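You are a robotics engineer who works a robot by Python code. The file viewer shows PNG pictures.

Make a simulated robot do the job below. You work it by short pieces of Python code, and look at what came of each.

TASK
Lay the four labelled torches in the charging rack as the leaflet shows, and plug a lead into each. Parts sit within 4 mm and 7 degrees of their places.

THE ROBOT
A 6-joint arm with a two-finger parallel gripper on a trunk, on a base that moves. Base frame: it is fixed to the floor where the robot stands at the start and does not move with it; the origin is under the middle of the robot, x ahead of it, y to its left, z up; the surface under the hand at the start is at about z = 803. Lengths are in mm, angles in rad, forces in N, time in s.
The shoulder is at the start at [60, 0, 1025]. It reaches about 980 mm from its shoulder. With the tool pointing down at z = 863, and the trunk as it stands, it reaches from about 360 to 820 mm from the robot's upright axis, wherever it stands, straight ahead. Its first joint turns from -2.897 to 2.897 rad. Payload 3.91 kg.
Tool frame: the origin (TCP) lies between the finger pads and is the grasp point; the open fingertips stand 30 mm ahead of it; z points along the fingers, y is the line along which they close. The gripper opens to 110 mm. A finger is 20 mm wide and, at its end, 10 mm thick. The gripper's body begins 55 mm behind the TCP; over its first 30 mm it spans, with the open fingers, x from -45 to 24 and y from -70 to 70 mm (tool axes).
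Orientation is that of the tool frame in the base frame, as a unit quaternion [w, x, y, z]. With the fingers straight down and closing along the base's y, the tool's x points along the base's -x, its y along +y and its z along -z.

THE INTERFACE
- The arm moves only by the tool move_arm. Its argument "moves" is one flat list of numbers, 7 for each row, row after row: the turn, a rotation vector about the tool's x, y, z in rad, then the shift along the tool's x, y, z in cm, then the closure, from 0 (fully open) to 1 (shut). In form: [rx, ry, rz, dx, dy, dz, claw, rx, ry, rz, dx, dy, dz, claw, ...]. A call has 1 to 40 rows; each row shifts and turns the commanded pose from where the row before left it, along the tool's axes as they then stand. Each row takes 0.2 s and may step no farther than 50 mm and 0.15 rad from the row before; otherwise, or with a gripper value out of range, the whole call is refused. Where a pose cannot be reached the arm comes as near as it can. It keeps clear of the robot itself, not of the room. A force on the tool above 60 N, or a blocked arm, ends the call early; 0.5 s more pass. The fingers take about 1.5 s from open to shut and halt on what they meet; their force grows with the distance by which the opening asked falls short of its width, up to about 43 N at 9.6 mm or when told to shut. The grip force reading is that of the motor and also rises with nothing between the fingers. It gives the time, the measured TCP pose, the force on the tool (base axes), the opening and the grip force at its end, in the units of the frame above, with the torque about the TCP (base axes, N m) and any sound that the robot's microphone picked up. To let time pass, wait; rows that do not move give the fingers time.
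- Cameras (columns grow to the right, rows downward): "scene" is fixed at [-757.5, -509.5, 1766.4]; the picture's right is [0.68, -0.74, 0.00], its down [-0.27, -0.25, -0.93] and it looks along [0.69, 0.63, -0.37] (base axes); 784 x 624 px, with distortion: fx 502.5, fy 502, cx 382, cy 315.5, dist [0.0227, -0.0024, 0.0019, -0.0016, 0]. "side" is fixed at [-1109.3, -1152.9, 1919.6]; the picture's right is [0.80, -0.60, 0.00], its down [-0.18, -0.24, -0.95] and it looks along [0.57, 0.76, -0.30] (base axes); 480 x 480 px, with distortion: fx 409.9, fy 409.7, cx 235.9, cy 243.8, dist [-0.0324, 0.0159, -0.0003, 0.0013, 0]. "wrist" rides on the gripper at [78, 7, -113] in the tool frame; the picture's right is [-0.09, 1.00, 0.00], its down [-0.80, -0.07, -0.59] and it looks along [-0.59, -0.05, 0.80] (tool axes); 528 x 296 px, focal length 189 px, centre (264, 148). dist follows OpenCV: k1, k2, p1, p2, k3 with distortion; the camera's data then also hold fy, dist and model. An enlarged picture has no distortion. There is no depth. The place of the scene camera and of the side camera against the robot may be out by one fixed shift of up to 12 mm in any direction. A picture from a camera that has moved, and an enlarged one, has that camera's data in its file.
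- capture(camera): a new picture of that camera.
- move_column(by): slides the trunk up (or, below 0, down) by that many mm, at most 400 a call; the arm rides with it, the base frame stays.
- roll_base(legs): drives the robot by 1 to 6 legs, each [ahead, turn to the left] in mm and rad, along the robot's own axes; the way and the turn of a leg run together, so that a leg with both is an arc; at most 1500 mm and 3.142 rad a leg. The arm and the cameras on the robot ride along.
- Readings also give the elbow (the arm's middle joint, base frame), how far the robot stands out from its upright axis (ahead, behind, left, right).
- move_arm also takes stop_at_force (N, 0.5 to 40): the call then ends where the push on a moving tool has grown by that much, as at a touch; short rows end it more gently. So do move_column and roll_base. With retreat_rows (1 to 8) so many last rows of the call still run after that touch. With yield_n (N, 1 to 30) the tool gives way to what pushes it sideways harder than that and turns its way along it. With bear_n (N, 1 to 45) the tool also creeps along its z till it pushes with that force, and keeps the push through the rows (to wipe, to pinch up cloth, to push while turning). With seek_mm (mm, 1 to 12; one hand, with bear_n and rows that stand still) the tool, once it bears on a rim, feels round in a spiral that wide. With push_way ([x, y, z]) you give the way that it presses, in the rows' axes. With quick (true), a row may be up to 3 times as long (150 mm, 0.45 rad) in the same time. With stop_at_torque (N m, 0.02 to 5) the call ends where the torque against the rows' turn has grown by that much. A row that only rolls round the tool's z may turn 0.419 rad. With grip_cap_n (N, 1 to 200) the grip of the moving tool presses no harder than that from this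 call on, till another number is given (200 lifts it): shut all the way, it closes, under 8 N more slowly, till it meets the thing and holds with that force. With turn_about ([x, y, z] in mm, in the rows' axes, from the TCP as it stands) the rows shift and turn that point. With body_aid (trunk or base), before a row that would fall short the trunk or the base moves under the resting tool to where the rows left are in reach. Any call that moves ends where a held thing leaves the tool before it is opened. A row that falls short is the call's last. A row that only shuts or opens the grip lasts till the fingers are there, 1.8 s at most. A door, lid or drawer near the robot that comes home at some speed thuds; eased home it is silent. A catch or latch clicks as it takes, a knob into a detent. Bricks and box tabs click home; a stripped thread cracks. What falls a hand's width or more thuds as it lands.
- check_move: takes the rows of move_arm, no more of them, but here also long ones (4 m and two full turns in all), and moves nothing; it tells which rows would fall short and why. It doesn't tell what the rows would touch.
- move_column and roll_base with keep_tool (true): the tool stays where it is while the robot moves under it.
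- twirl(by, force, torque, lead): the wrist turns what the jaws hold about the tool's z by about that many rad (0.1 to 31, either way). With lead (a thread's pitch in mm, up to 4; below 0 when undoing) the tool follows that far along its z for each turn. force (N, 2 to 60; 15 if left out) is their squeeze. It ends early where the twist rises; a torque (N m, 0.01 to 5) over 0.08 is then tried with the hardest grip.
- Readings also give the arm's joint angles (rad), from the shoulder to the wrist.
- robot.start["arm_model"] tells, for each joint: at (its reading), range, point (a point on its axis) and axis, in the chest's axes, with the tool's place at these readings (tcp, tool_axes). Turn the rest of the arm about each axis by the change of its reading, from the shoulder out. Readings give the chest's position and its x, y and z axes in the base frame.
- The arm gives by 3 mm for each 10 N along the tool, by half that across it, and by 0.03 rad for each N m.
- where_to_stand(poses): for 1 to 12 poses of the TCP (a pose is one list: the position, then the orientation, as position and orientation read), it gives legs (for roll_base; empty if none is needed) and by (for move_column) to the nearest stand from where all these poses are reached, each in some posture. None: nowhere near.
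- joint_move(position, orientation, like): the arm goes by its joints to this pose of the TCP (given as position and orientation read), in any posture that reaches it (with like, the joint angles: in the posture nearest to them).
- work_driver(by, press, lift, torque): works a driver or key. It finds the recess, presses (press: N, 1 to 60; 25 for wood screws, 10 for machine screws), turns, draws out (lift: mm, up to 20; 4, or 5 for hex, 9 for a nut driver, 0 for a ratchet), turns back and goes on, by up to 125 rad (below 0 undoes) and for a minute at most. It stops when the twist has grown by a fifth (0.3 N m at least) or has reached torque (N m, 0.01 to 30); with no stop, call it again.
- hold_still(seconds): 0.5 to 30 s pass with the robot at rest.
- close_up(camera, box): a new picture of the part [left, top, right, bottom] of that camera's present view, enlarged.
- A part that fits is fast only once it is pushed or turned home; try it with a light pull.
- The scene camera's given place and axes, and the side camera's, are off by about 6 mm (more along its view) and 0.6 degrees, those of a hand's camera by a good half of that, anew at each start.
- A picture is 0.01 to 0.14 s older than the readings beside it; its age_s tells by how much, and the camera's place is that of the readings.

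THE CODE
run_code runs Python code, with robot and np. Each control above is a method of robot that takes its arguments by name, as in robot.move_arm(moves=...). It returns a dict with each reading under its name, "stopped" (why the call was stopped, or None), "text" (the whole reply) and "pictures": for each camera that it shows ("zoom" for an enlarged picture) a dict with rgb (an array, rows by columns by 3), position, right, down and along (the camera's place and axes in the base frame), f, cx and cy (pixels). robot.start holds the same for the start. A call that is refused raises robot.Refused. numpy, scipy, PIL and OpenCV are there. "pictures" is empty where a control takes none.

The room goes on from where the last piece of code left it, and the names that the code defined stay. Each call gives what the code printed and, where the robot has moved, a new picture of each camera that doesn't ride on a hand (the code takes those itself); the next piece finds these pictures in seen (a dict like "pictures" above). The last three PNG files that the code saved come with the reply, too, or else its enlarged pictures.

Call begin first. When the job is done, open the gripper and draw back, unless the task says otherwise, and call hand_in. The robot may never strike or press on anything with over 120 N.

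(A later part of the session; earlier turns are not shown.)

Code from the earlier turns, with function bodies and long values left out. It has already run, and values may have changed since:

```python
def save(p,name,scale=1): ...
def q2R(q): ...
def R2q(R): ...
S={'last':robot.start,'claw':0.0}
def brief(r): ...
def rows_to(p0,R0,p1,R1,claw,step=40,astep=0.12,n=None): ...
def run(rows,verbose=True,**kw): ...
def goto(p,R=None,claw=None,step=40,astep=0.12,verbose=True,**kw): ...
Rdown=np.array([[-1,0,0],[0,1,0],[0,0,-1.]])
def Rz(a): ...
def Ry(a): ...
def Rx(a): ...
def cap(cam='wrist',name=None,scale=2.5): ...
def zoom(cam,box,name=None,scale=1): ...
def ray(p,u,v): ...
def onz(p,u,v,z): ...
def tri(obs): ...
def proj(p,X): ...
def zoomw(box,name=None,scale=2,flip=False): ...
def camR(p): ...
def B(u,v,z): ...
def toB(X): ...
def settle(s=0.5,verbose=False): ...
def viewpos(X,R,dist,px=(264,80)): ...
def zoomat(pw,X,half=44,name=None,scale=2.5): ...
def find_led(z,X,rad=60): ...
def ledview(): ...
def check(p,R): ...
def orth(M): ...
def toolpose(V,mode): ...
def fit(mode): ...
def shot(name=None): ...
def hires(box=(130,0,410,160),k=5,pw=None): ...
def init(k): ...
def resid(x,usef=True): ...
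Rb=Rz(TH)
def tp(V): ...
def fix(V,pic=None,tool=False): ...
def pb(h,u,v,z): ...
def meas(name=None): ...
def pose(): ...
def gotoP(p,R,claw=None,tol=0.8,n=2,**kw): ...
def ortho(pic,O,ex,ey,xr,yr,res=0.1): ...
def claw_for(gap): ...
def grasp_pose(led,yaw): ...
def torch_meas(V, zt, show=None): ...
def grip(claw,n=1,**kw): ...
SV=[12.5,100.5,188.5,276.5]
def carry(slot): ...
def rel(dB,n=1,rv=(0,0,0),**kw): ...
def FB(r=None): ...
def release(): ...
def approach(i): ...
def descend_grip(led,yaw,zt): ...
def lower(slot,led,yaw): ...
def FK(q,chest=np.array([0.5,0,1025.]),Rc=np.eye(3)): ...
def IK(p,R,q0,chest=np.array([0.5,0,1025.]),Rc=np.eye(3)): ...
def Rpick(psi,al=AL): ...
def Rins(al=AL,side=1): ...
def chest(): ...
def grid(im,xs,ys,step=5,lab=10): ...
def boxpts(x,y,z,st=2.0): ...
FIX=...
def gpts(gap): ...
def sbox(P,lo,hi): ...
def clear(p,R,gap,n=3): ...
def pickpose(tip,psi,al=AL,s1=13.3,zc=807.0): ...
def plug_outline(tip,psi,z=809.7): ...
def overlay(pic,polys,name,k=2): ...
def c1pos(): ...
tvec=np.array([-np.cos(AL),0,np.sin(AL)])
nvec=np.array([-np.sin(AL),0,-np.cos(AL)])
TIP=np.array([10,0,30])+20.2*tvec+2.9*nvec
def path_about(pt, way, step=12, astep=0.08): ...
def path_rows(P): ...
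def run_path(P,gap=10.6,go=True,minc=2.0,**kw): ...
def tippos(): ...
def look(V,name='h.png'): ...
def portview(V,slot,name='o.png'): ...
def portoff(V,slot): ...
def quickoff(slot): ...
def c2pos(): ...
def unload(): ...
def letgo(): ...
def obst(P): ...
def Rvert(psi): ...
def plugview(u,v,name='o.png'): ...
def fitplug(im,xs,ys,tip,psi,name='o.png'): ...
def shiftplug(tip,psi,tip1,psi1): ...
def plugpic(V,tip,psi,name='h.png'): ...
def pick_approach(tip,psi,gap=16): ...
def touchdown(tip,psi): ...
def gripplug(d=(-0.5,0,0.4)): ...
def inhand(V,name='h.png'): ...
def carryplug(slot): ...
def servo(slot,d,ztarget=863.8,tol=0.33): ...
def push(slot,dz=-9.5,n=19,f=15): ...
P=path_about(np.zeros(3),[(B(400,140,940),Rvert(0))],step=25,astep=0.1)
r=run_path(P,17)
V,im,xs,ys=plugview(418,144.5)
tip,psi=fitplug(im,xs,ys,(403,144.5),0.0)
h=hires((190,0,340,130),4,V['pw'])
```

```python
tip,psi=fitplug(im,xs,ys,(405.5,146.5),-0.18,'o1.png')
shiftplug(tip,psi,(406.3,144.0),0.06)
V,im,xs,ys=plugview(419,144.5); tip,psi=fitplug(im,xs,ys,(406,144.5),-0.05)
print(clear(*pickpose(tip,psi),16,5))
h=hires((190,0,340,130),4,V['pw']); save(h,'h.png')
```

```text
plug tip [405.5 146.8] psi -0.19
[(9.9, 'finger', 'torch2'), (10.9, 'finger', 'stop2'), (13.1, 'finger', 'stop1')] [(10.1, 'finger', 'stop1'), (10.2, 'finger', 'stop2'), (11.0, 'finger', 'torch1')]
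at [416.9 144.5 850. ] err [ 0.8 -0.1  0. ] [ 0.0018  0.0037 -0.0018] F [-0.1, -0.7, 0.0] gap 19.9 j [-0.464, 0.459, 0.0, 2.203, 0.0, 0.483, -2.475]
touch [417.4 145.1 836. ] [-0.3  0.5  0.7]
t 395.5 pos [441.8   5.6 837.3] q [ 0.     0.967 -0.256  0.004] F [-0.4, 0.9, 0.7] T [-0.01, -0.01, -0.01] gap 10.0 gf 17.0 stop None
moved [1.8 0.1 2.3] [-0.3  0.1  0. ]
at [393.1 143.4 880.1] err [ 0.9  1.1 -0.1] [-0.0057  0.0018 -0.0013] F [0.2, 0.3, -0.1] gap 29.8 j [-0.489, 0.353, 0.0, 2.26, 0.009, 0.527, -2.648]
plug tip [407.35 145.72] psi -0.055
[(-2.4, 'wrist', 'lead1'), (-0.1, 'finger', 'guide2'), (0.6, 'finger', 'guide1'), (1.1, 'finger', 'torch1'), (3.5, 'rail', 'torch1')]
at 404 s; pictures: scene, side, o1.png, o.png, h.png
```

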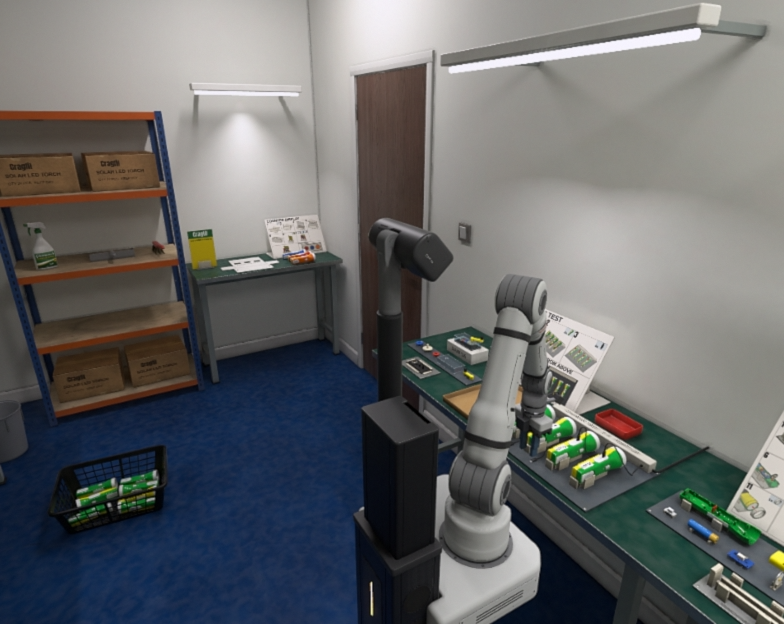

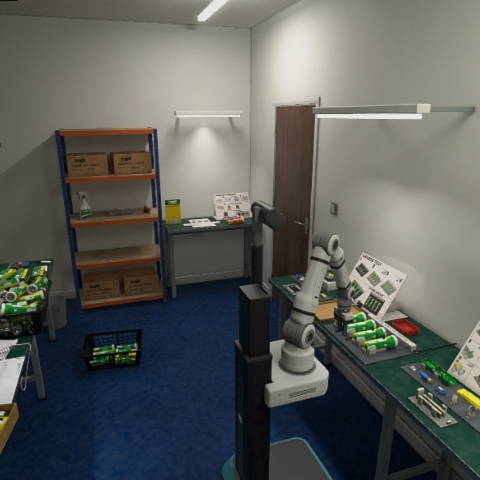

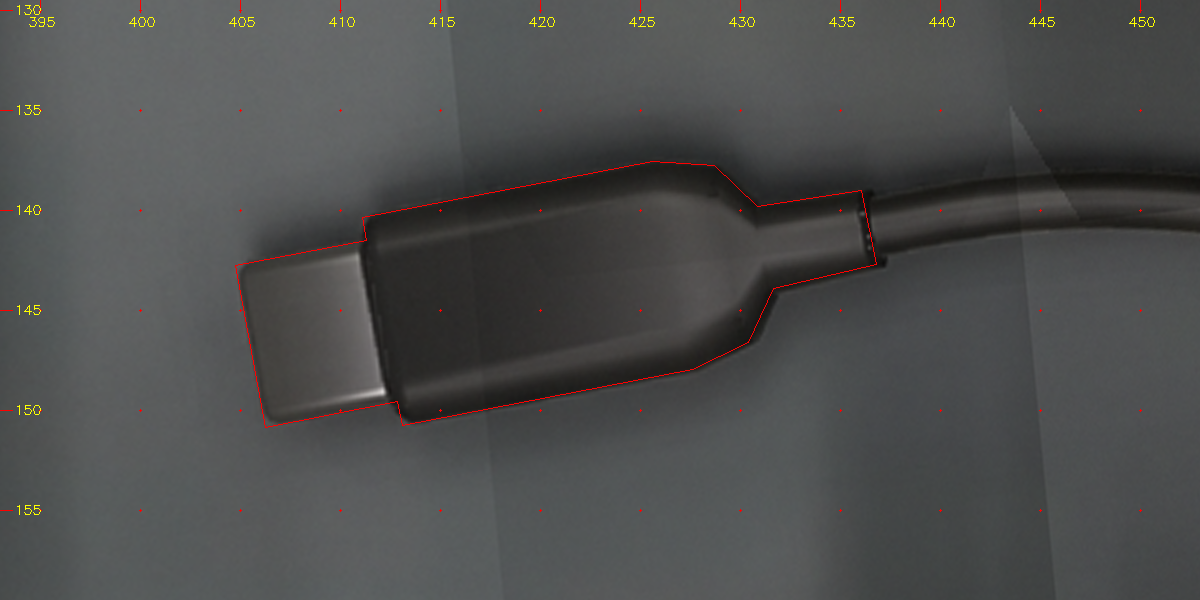

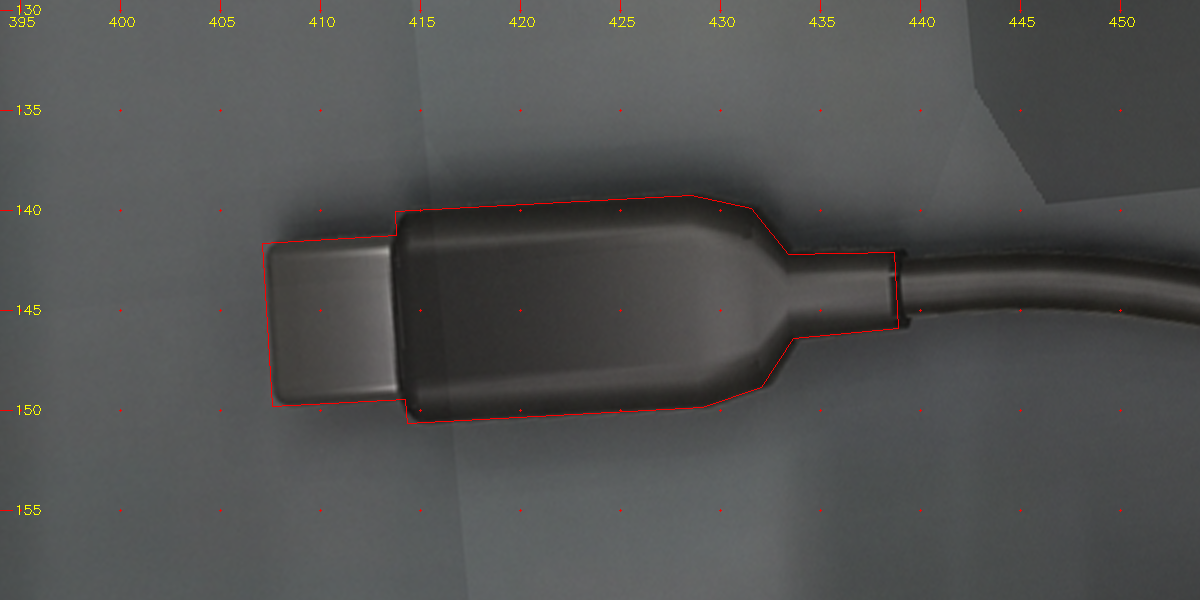

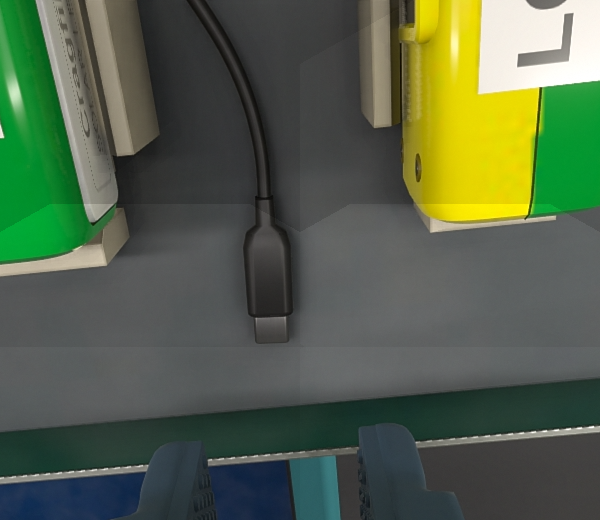

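```python
def shiftplug2(tip,psi,tip1,psi1,over=6):
    def gp(t,ps,z): return B(t[0]+12.5*np.cos(ps),t[1]+12.5*np.sin(ps),z)
    R=Rvert(psi); assert clear(gp(tip,psi,836.6),R,20)[0][0]>1.5
    V=gotoP(gp(tip,psi,850),R,claw_for(20),step=15,tol=1.0,n=1)
    r=goto(gp(tip,psi,833.5),R,step=1.5,stop_at_force=2.5,verbose=False); meas(); z0=toB(pose()[0])[2]; print('touch',np.round(toB(pose()[0]),1),FB())
    assert z0<838.5
    rel([0,0,0.5],verbose=False)
    r=grip(1.0,2,grip_cap_n=15); assert 8.5<r['finger_gap']<11.5
    meas(); p0=toB(pose()[0]); d=toB(gp(tip1,psi1,0)-gp(tip,psi,0))
    rel([0,0,2],verbose=False)
    r=rel([d[0]-over,d[1],0],8,rv=(0,0,-(psi1-psi)),stop_at_force=2.5,verbose=False); meas(); print('moved',np.round(toB(pose()[0])-p0,1),FB(),r['stopped'])
    e=p0+d-toB(pose()[0]); rel([e[0],e[1],0],4,verbose=False); meas(); print('moved',np.round(toB(pose()[0])-p0,1),FB())
    r=rel([0,0,-5],5,stop_at_force=2.5,verbose=False)
    r=grip(claw_for(20),2,verbose=False)
    rel([0,0,35],3,verbose=False)
shiftplug2(tip,psi,(402.5,144.0),0.06,5)
V,im,xs,ys=plugview(418,144.5); tip,psi=fitplug(im,xs,ys,(404,144.5),-0.05)
a_=np.linspace(0,2*np.pi,40); FIX['wrist']=np.array([[36*np.cos(t),36*np.sin(t),z_] for t in a_ for z_ in np.arange(-200,-105,4)]); FIX['bracket']=boxpts((36,72),(0,16),(-134,-124),3)
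print(clear(*pickpose(tip,psi),16,6))
h=hires((190,0,340,130),4,V['pw']); save(h,'h.png')
```

```text
at [418.1 144.9 849.8] err [1.7 0.2 0.2] [ 0.0031  0.0022 -0.0016] F [0.4, -0.2, -0.2] gap 19.8 j [-0.464, 0.461, 0.0, 2.201, -0.005, 0.482, -2.606]
touch [420.8 145.  835.7] [0.2 0.5 0.6]
t 411.4 pos [445.    4.8 836.7] q [-0.002  0.982 -0.188  0.003] F [0.0, 0.0, -0.5] T [-0.02, 0.0, 0.04] gap 10.0 gf 14.1 stop None
moved [-8.3 -2.   2. ] [ 0.2 -0.  -0.3] None
moved [-4.9 -0.6  1.6] [ 0.1 -0.3 -0.2]
at [392.4 143.9 880.6] err [ 0.6  0.6 -0.6] [ 0.0039  0.0011 -0.0014] F [-0.1, 0.0, 0.3] gap 29.7 j [-0.496, 0.351, 0.0, 2.26, -0.005, 0.532, -2.627]
plug tip [405.15 146.95] psi -0.09
[(0.4, 'finger', 'guide2'), (0.7, 'finger', 'torch1'), (2.4, 'finger', 'guide1'), (3.5, 'rail', 'torch1'), (3.5, 'rail', 'torch2'), (4.1, 'cam', 'lead1')]
at 422 s; pictures: scene, side, o.png, h.png
```

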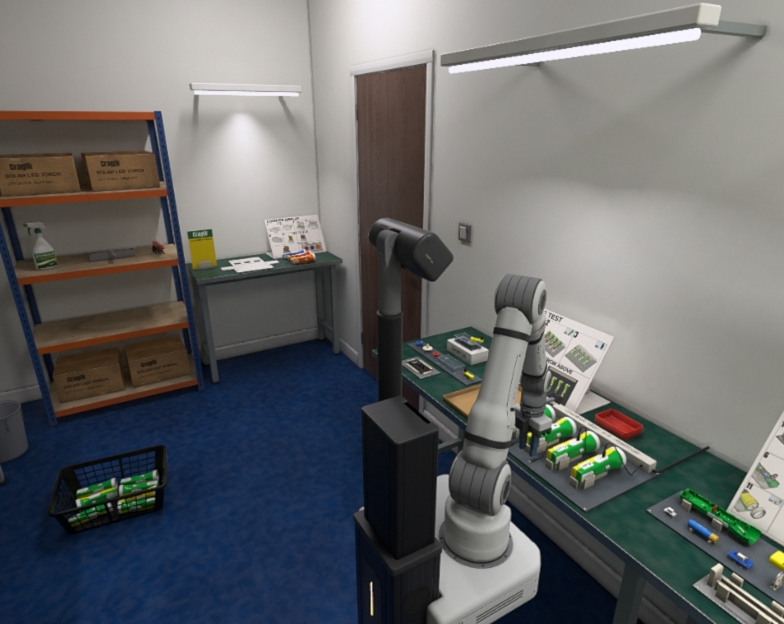

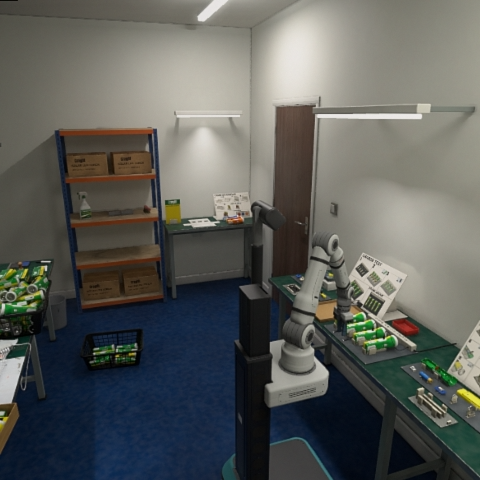

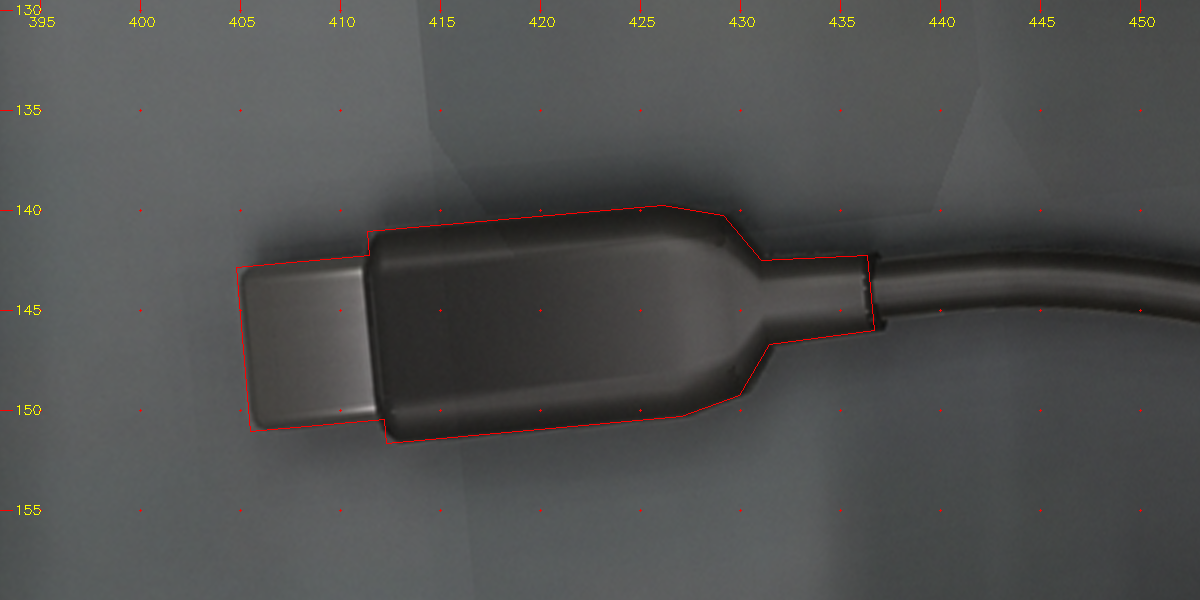

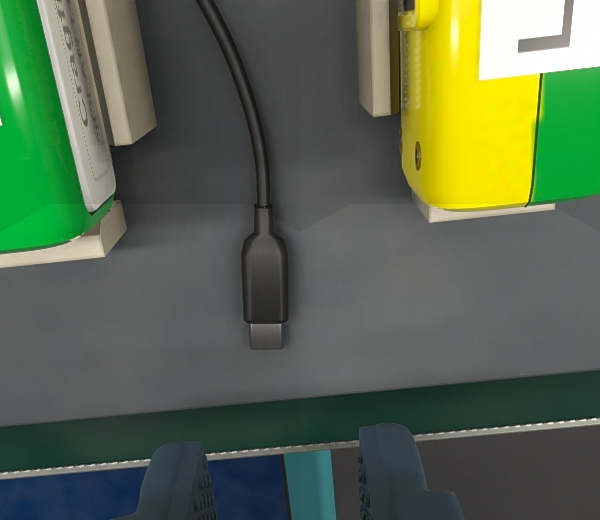

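```python
tipR,psiR=tip.copy(),psi
tip=np.array([405.1,146.3]); psi=-0.06
print(clear(*pickpose(tip,psi),15,6))
g,R=pick_approach(tip,psi,15.5); plugpic(S['V'],tipR,psiR,'h0.png')
z=zoom('side',[335,295,405,365],'z1.png',1.7)
```

```text
[(0.6, 'finger', 'guide2'), (1.1, 'finger', 'torch1'), (2.1, 'finger', 'guide1'), (3.5, 'rail', 'torch1'), (3.5, 'rail', 'torch2'), (5.0, 'finger', 'torch2')]
min clearance (22.9, 'cam', 'lead1') 9
every row is in reach
t 424.7 pos [453.5   1.  905.7] q [-0.065  0.922 -0.179 -0.336] F [-0.5, -0.3, -0.5] T [0.01, -0.02, 0.02] gap 17.7 gf 0.0 stop None
at [435.1 144.8 897.5] err [-1.3 -0.4  0.9] [-0.003  -0.006  -0.0068] F [1.0, -0.5, 0.8] gap 16.9 j [-0.326, 0.672, 0.0, 1.766, 0.258, 1.363, -2.876]
min clearance (3.8, 'finger', 'torch1') 10
every row is in reach
t 430.1 pos [458.4  -2.5 849.2] q [-0.063  0.923 -0.176 -0.336] F [-1.0, 1.0, 0.4] T [-0.01, 0.02, 0.0] gap 15.5 gf 0.0 stop None
at [437.2 143.6 845.9] err [-0.3  0.8  0.5] [ 0.0014 -0.0025 -0.0024] F [0.7, -0.8, -0.3] gap 15.5 j [-0.325, 0.771, 0.0, 1.754, 0.26, 1.283, -2.904]
at 432 s; pictures: scene, side, h0.png, z1.png
```

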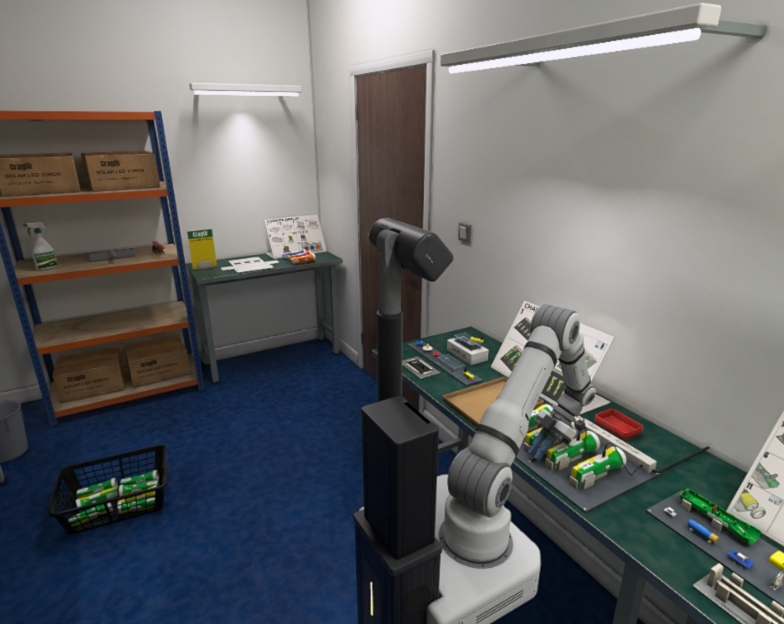

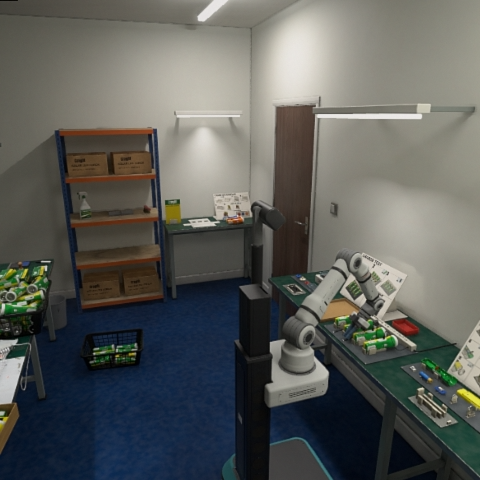

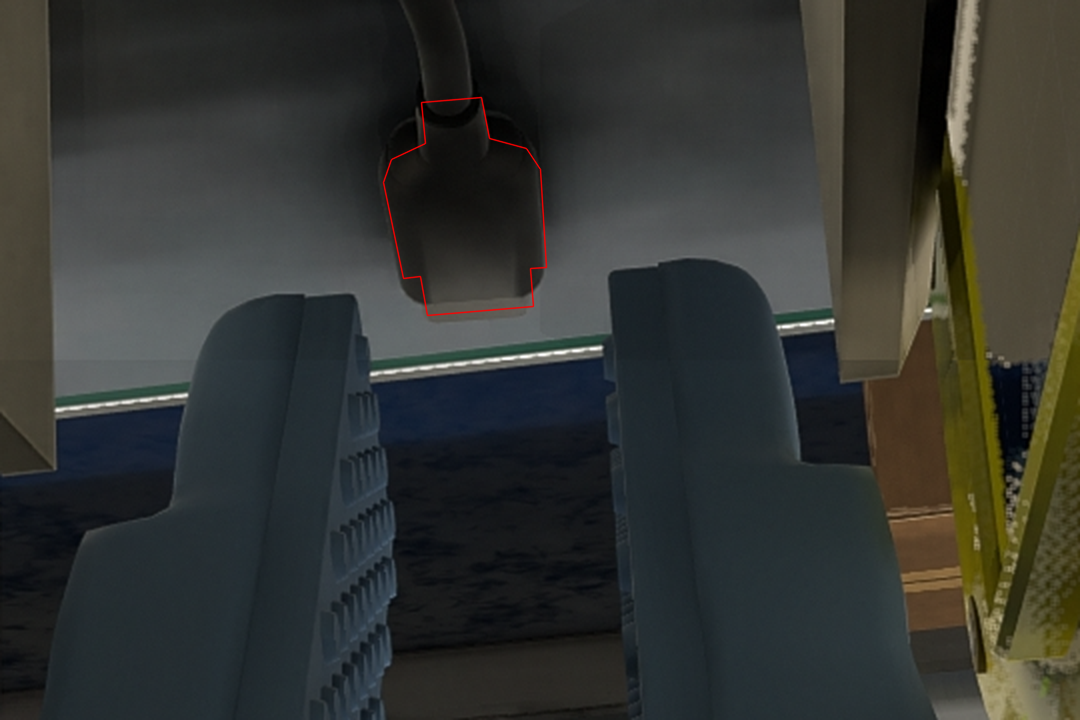

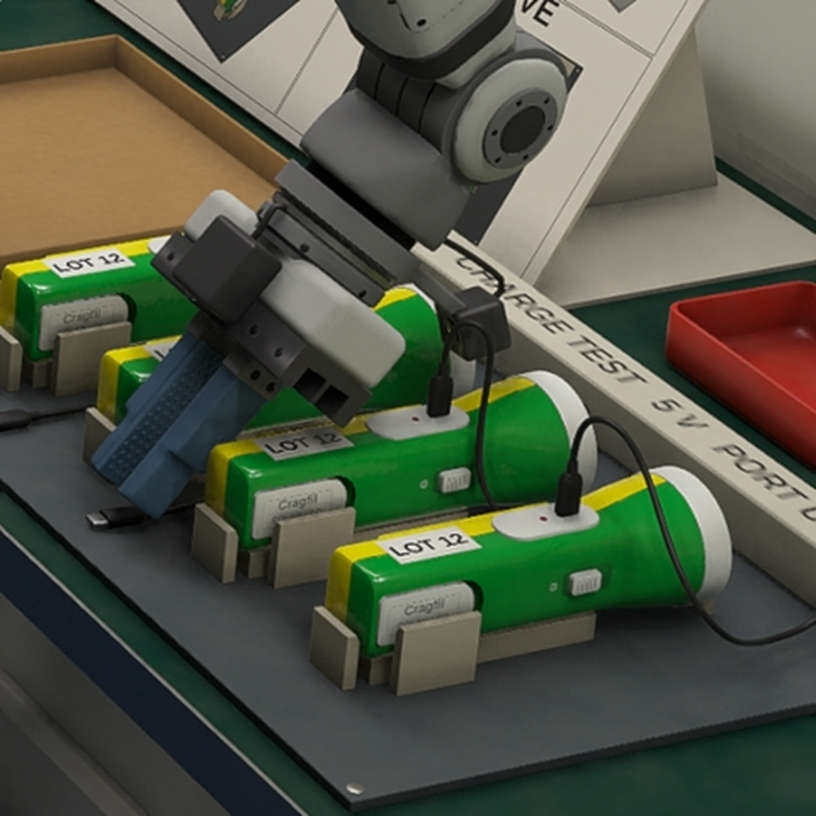

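```python
def straddle(tip,psi):
    g,R=pickpose(tip,psi,s1=13.5)
    r=goto(g+B(0,0,2.2),R,step=1.5,stop_at_force=2.5,verbose=False); V=meas(); print(c1pos(),FB(),r['stopped']); inhand(V,'h0.png'); return V
tip=np.array([405.1,146.4]); V=straddle(tip,psi)
```

```text
[425.9 146.4 809.2] [ 0.2 -0.2  0.2] None
at 434 s; pictures: scene, side, h0.png
```

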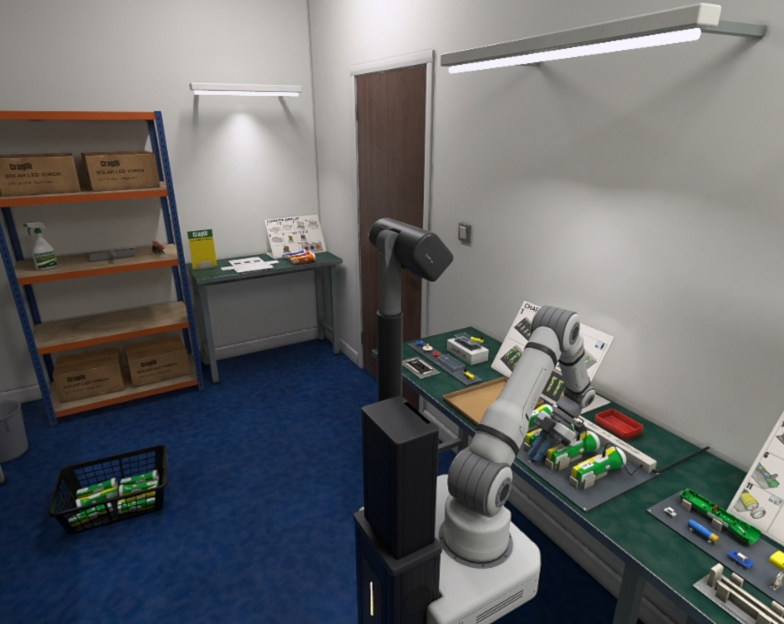

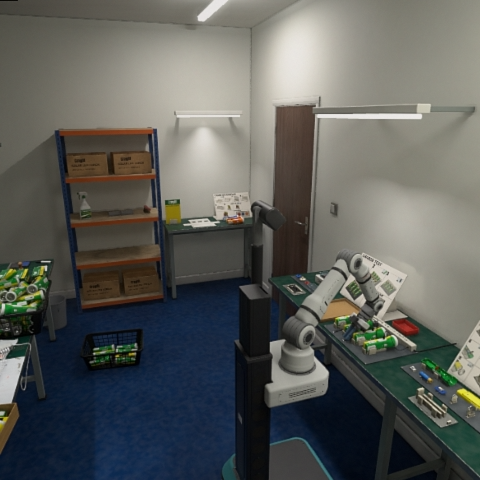

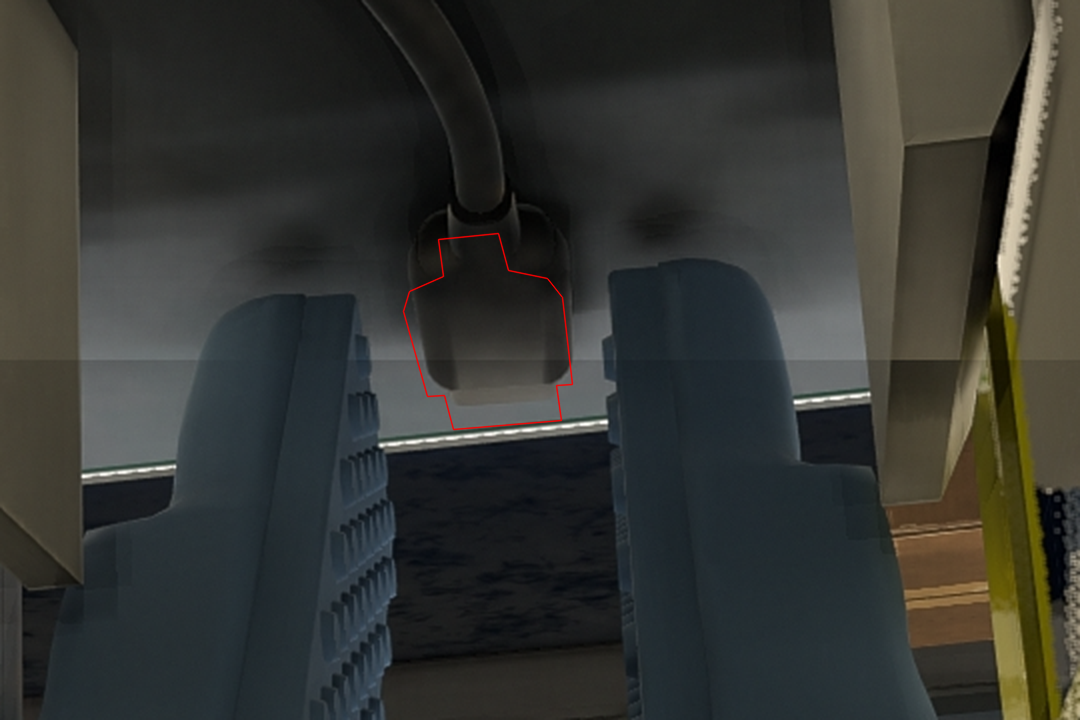

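```python
rel([-0.4,-0.5,0],verbose=False)
r=grip(claw_for(12.2),2)
r=rel([0,0,-5],8,stop_at_force=2.5); V=meas(); print(c1pos(),FB()); inhand(V,'h0.png')
```

```text
t 435.5 pos [461.   -2.1 839.3] q [-0.068  0.923 -0.18  -0.333] F [0.9, -0.4, 0.5] T [-0.01, 0.01, -0.01] gap 12.5 gf 0.0 stop None
t 437.7 pos [460.9  -3.1 835.4] q [-0.067  0.923 -0.18  -0.333] F [-0.3, 0.5, 0.4] T [0.02, 0.03, 0.03] gap 12.5 gf 0.1 stop stopped in row 8: the force on the tool changed by as much as was asked; the commanded pose now lies on the row's line, as far along as the tool got
[426.  145.1 806.4] [-0.7  0.3  1. ]
at 438 s; pictures: scene, side, h0.png
```

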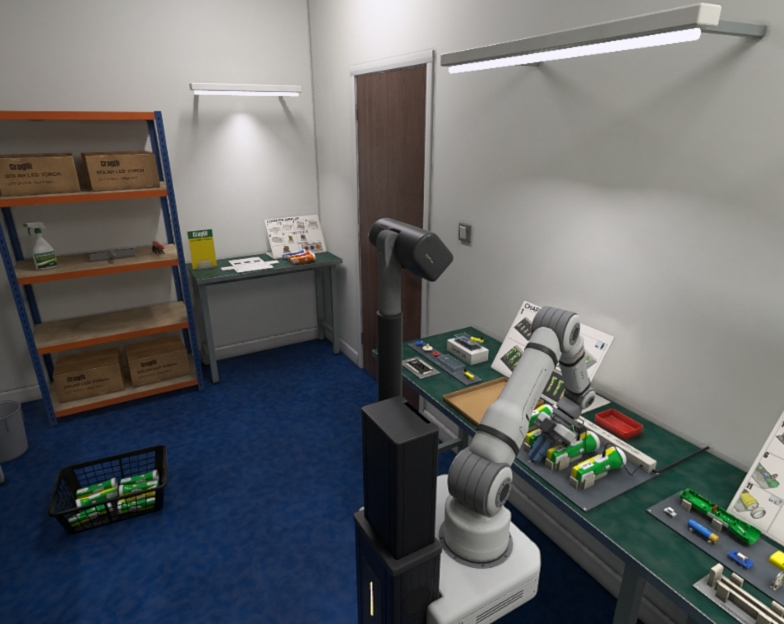

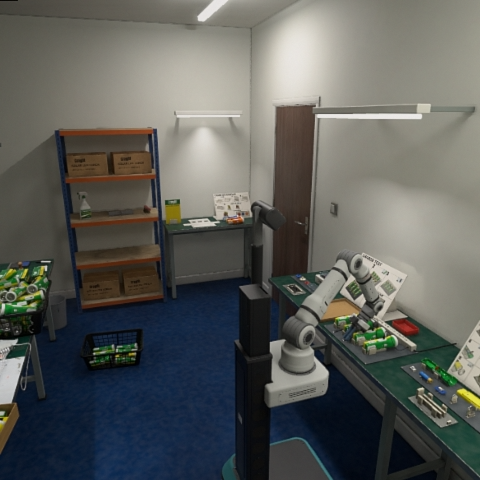

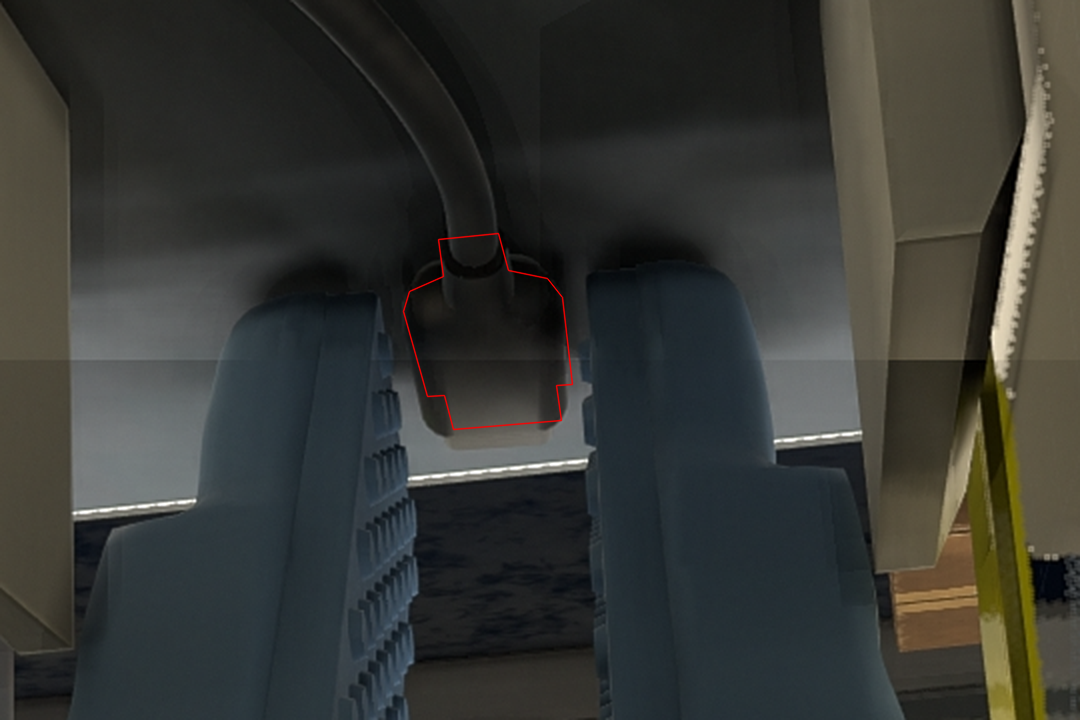

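```python
r=grip(1.0,2,grip_cap_n=35); V=meas(); print(c1pos(),FB())
rel([0,0,12],4,stop_at_force=6); V=meas(); print(c1pos(),FB()); inhand(V,'h1.png')
```

```text
t 439.2 pos [461.1  -1.4 836.4] q [-0.068  0.923 -0.181 -0.333] F [0.0, -0.2, 1.4] T [0.01, 0.03, -0.04] gap 9.3 gf 34.7 stop None
[425.6 145.9 806.8] [-0.1  0.4  1.1]
t 440.8 pos [461.5  -2.2 846.7] q [-0.068  0.923 -0.181 -0.333] F [-0.1, -0.8, 0.7] T [0.03, -0.02, -0.03] gap 9.3 gf 35.2 stop None
[426.  146.  817.5] [-0.2 -0.3  0.3]
at 441 s; pictures: scene, side, h1.png
```

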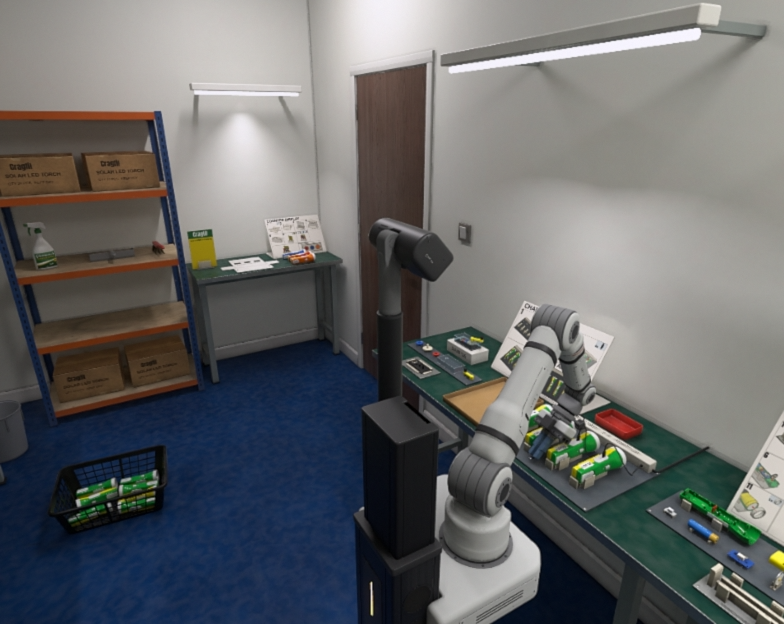

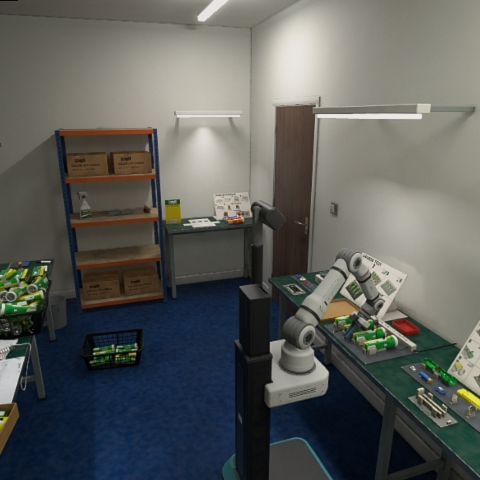

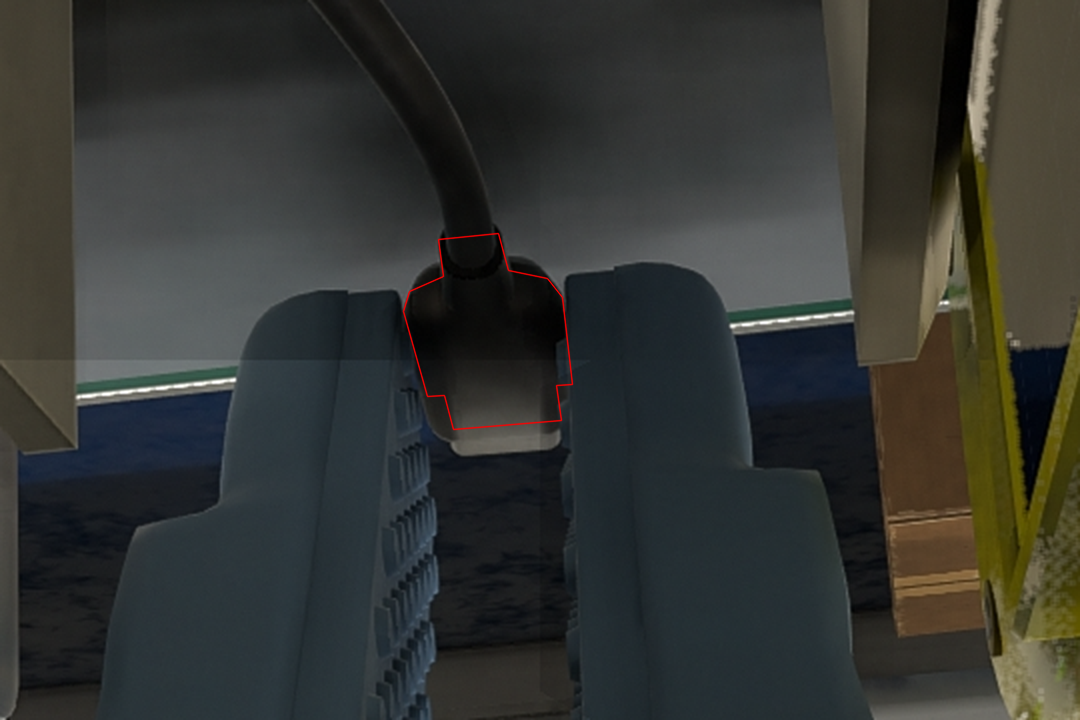

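```python
TIP0=TIP.copy(); TIP=TIP0+1.2*tvec+0.4*nvec
V=carryplug(2); d=portoff(V,2)
z=zoom('side',[340,295,400,355],'z1.png',1.7)
```

```text
min clearance (6.4, 'finger', 'torch2') 16
every row is in reach
t 446.4 pos [532.6 -25.6 918.6] q [-0.06   0.924 -0.172 -0.337] F [-0.4, 0.6, 1.0] T [0.02, -0.02, -0.01] gap 9.3 gf 34.5 stop None
min clearance (26.0, 'finger', 'lead1') 26
every row is in reach
t 452.0 pos [578.5  22.9 928. ] q [-0.344 -0.526  0.738 -0.243] F [-0.1, 0.3, -0.5] T [0.0, 0.02, 0.01] gap 9.3 gf 34.7 stop None
at [548.6 214.  901.6] err [-0.6  0.6  0.4] [-0.0022 -0.0021 -0.0026] F [-0.8, 0.8, -0.8] gap 9.3 j [-0.686, 0.913, 0.0, 1.34, -0.632, 1.546, -0.634]
tip [548.67 187.81 868.61] F [ 0.4 -0.3 -0. ] gap 9.3
port [548.35 187.95] tip [548.67 187.81 868.61] move [-0.44  0.24]
at 455 s; pictures: scene, side, h.png, o.png, z1.png
```

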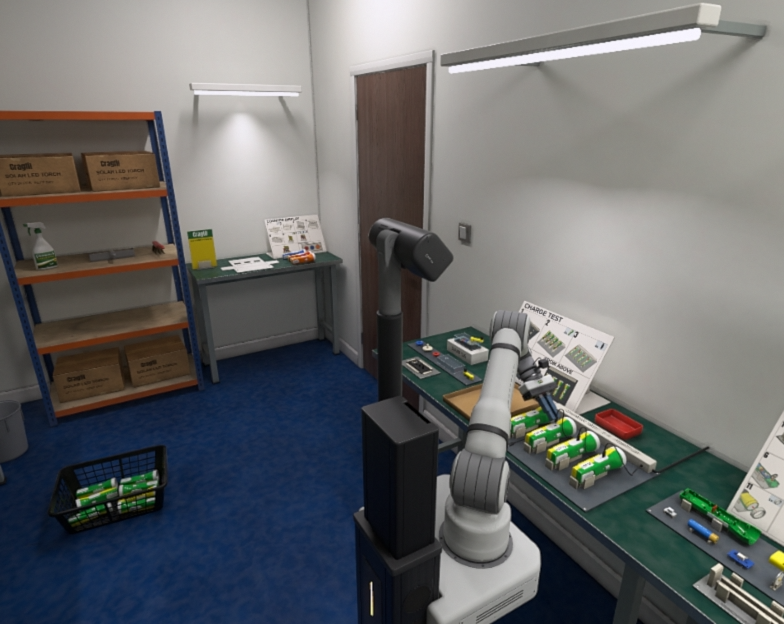

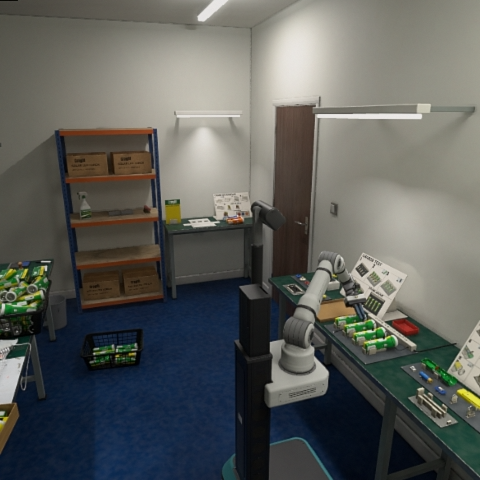

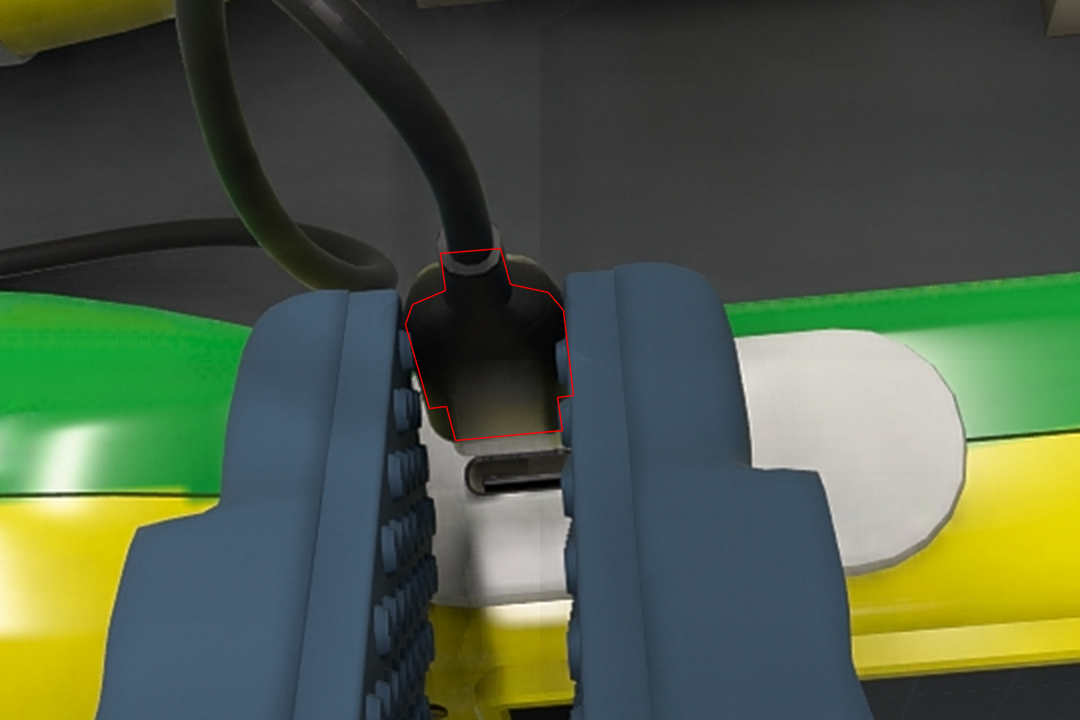

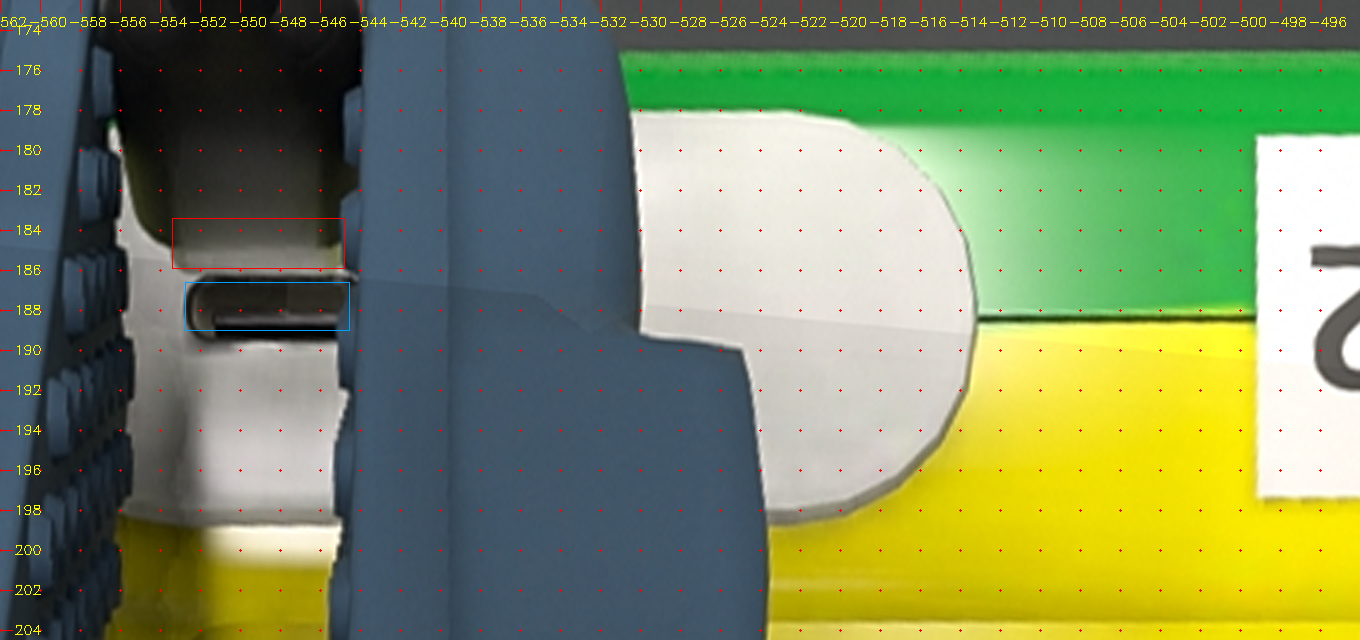

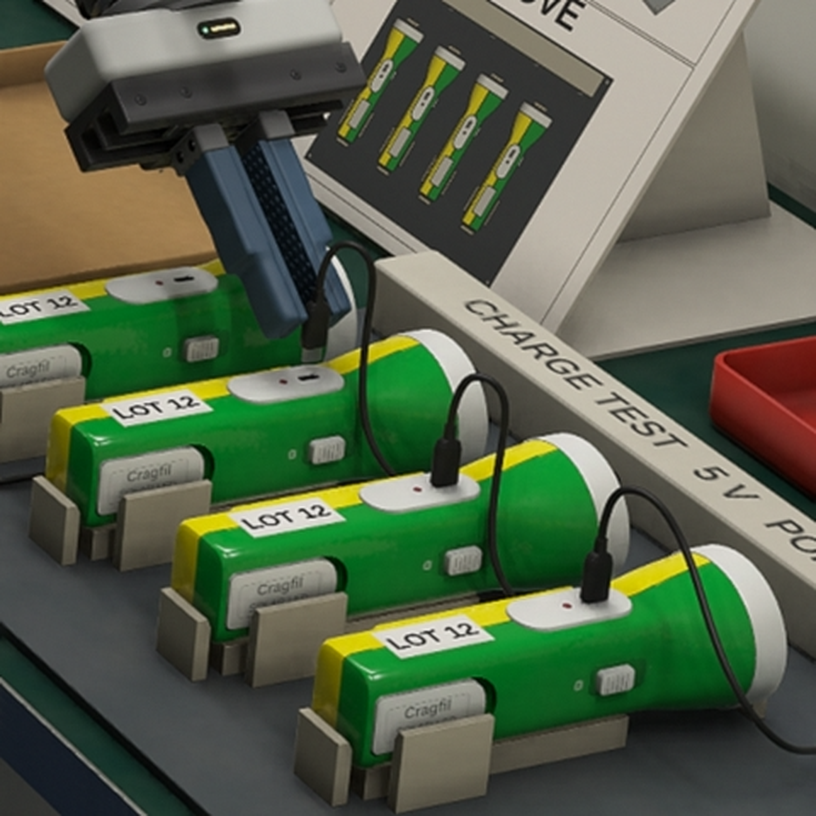

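```python
TB=np.array([0.15,-0.1])
V,d=servo(2,portoff(V,2))
if np.abs(d).max()<0.45:
    r=rel([0,0,-6],10,stop_at_force=4); V=meas(); portview(V,2,'o1.png'); d=portoff(V,2)
z=zoom('side',[350,310,380,340],'z1.png',1.7)
```

```text
port [548.35 187.95] tip [548.67 187.81 868.61] move [-0.47  0.24]
port [548.55 188.75] tip [548.12 188.41 863.69] move [0.28 0.44]
port [548.6 187.4] tip [547.56 187.91 864.06] move [ 0.89 -0.41]
port [548.6  187.55] tip [549.03 188.13 864.45] move [-0.58 -0.48]
port [548.05 188.75] tip [547.92 187.88 862.88] move [-0.02  0.97]
port [548.25 189.15] tip [547.93 188.88 862.18] move [0.17 0.37]
port [547.5 188.5] tip [547.51 188.6  863.64] move [-0.16  0.  ]
tip [547.51 188.6  863.64] F [-0.1 -0.4  0.2] gap 9.3
t 463.1 pos [589.2  30.8 893.3] q [-0.343 -0.528  0.736 -0.249] F [-0.1, -0.3, 1.0] T [-0.04, 0.04, -0.01] gap 9.3 gf 34.2 stop stopped in row 8: the force on the tool changed by as much as was asked; the commanded pose now lies on the row's line, as far along as the tool got
tip [548.21 190.12 860.38] F [-0.6 -0.6  0.9] gap 9.3
port [548.45 190.1 ] tip [548.21 190.12 860.38] move [0.09 0.08]
at 464 s; pictures: scene, side, o.png, o1.png, z1.png
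```

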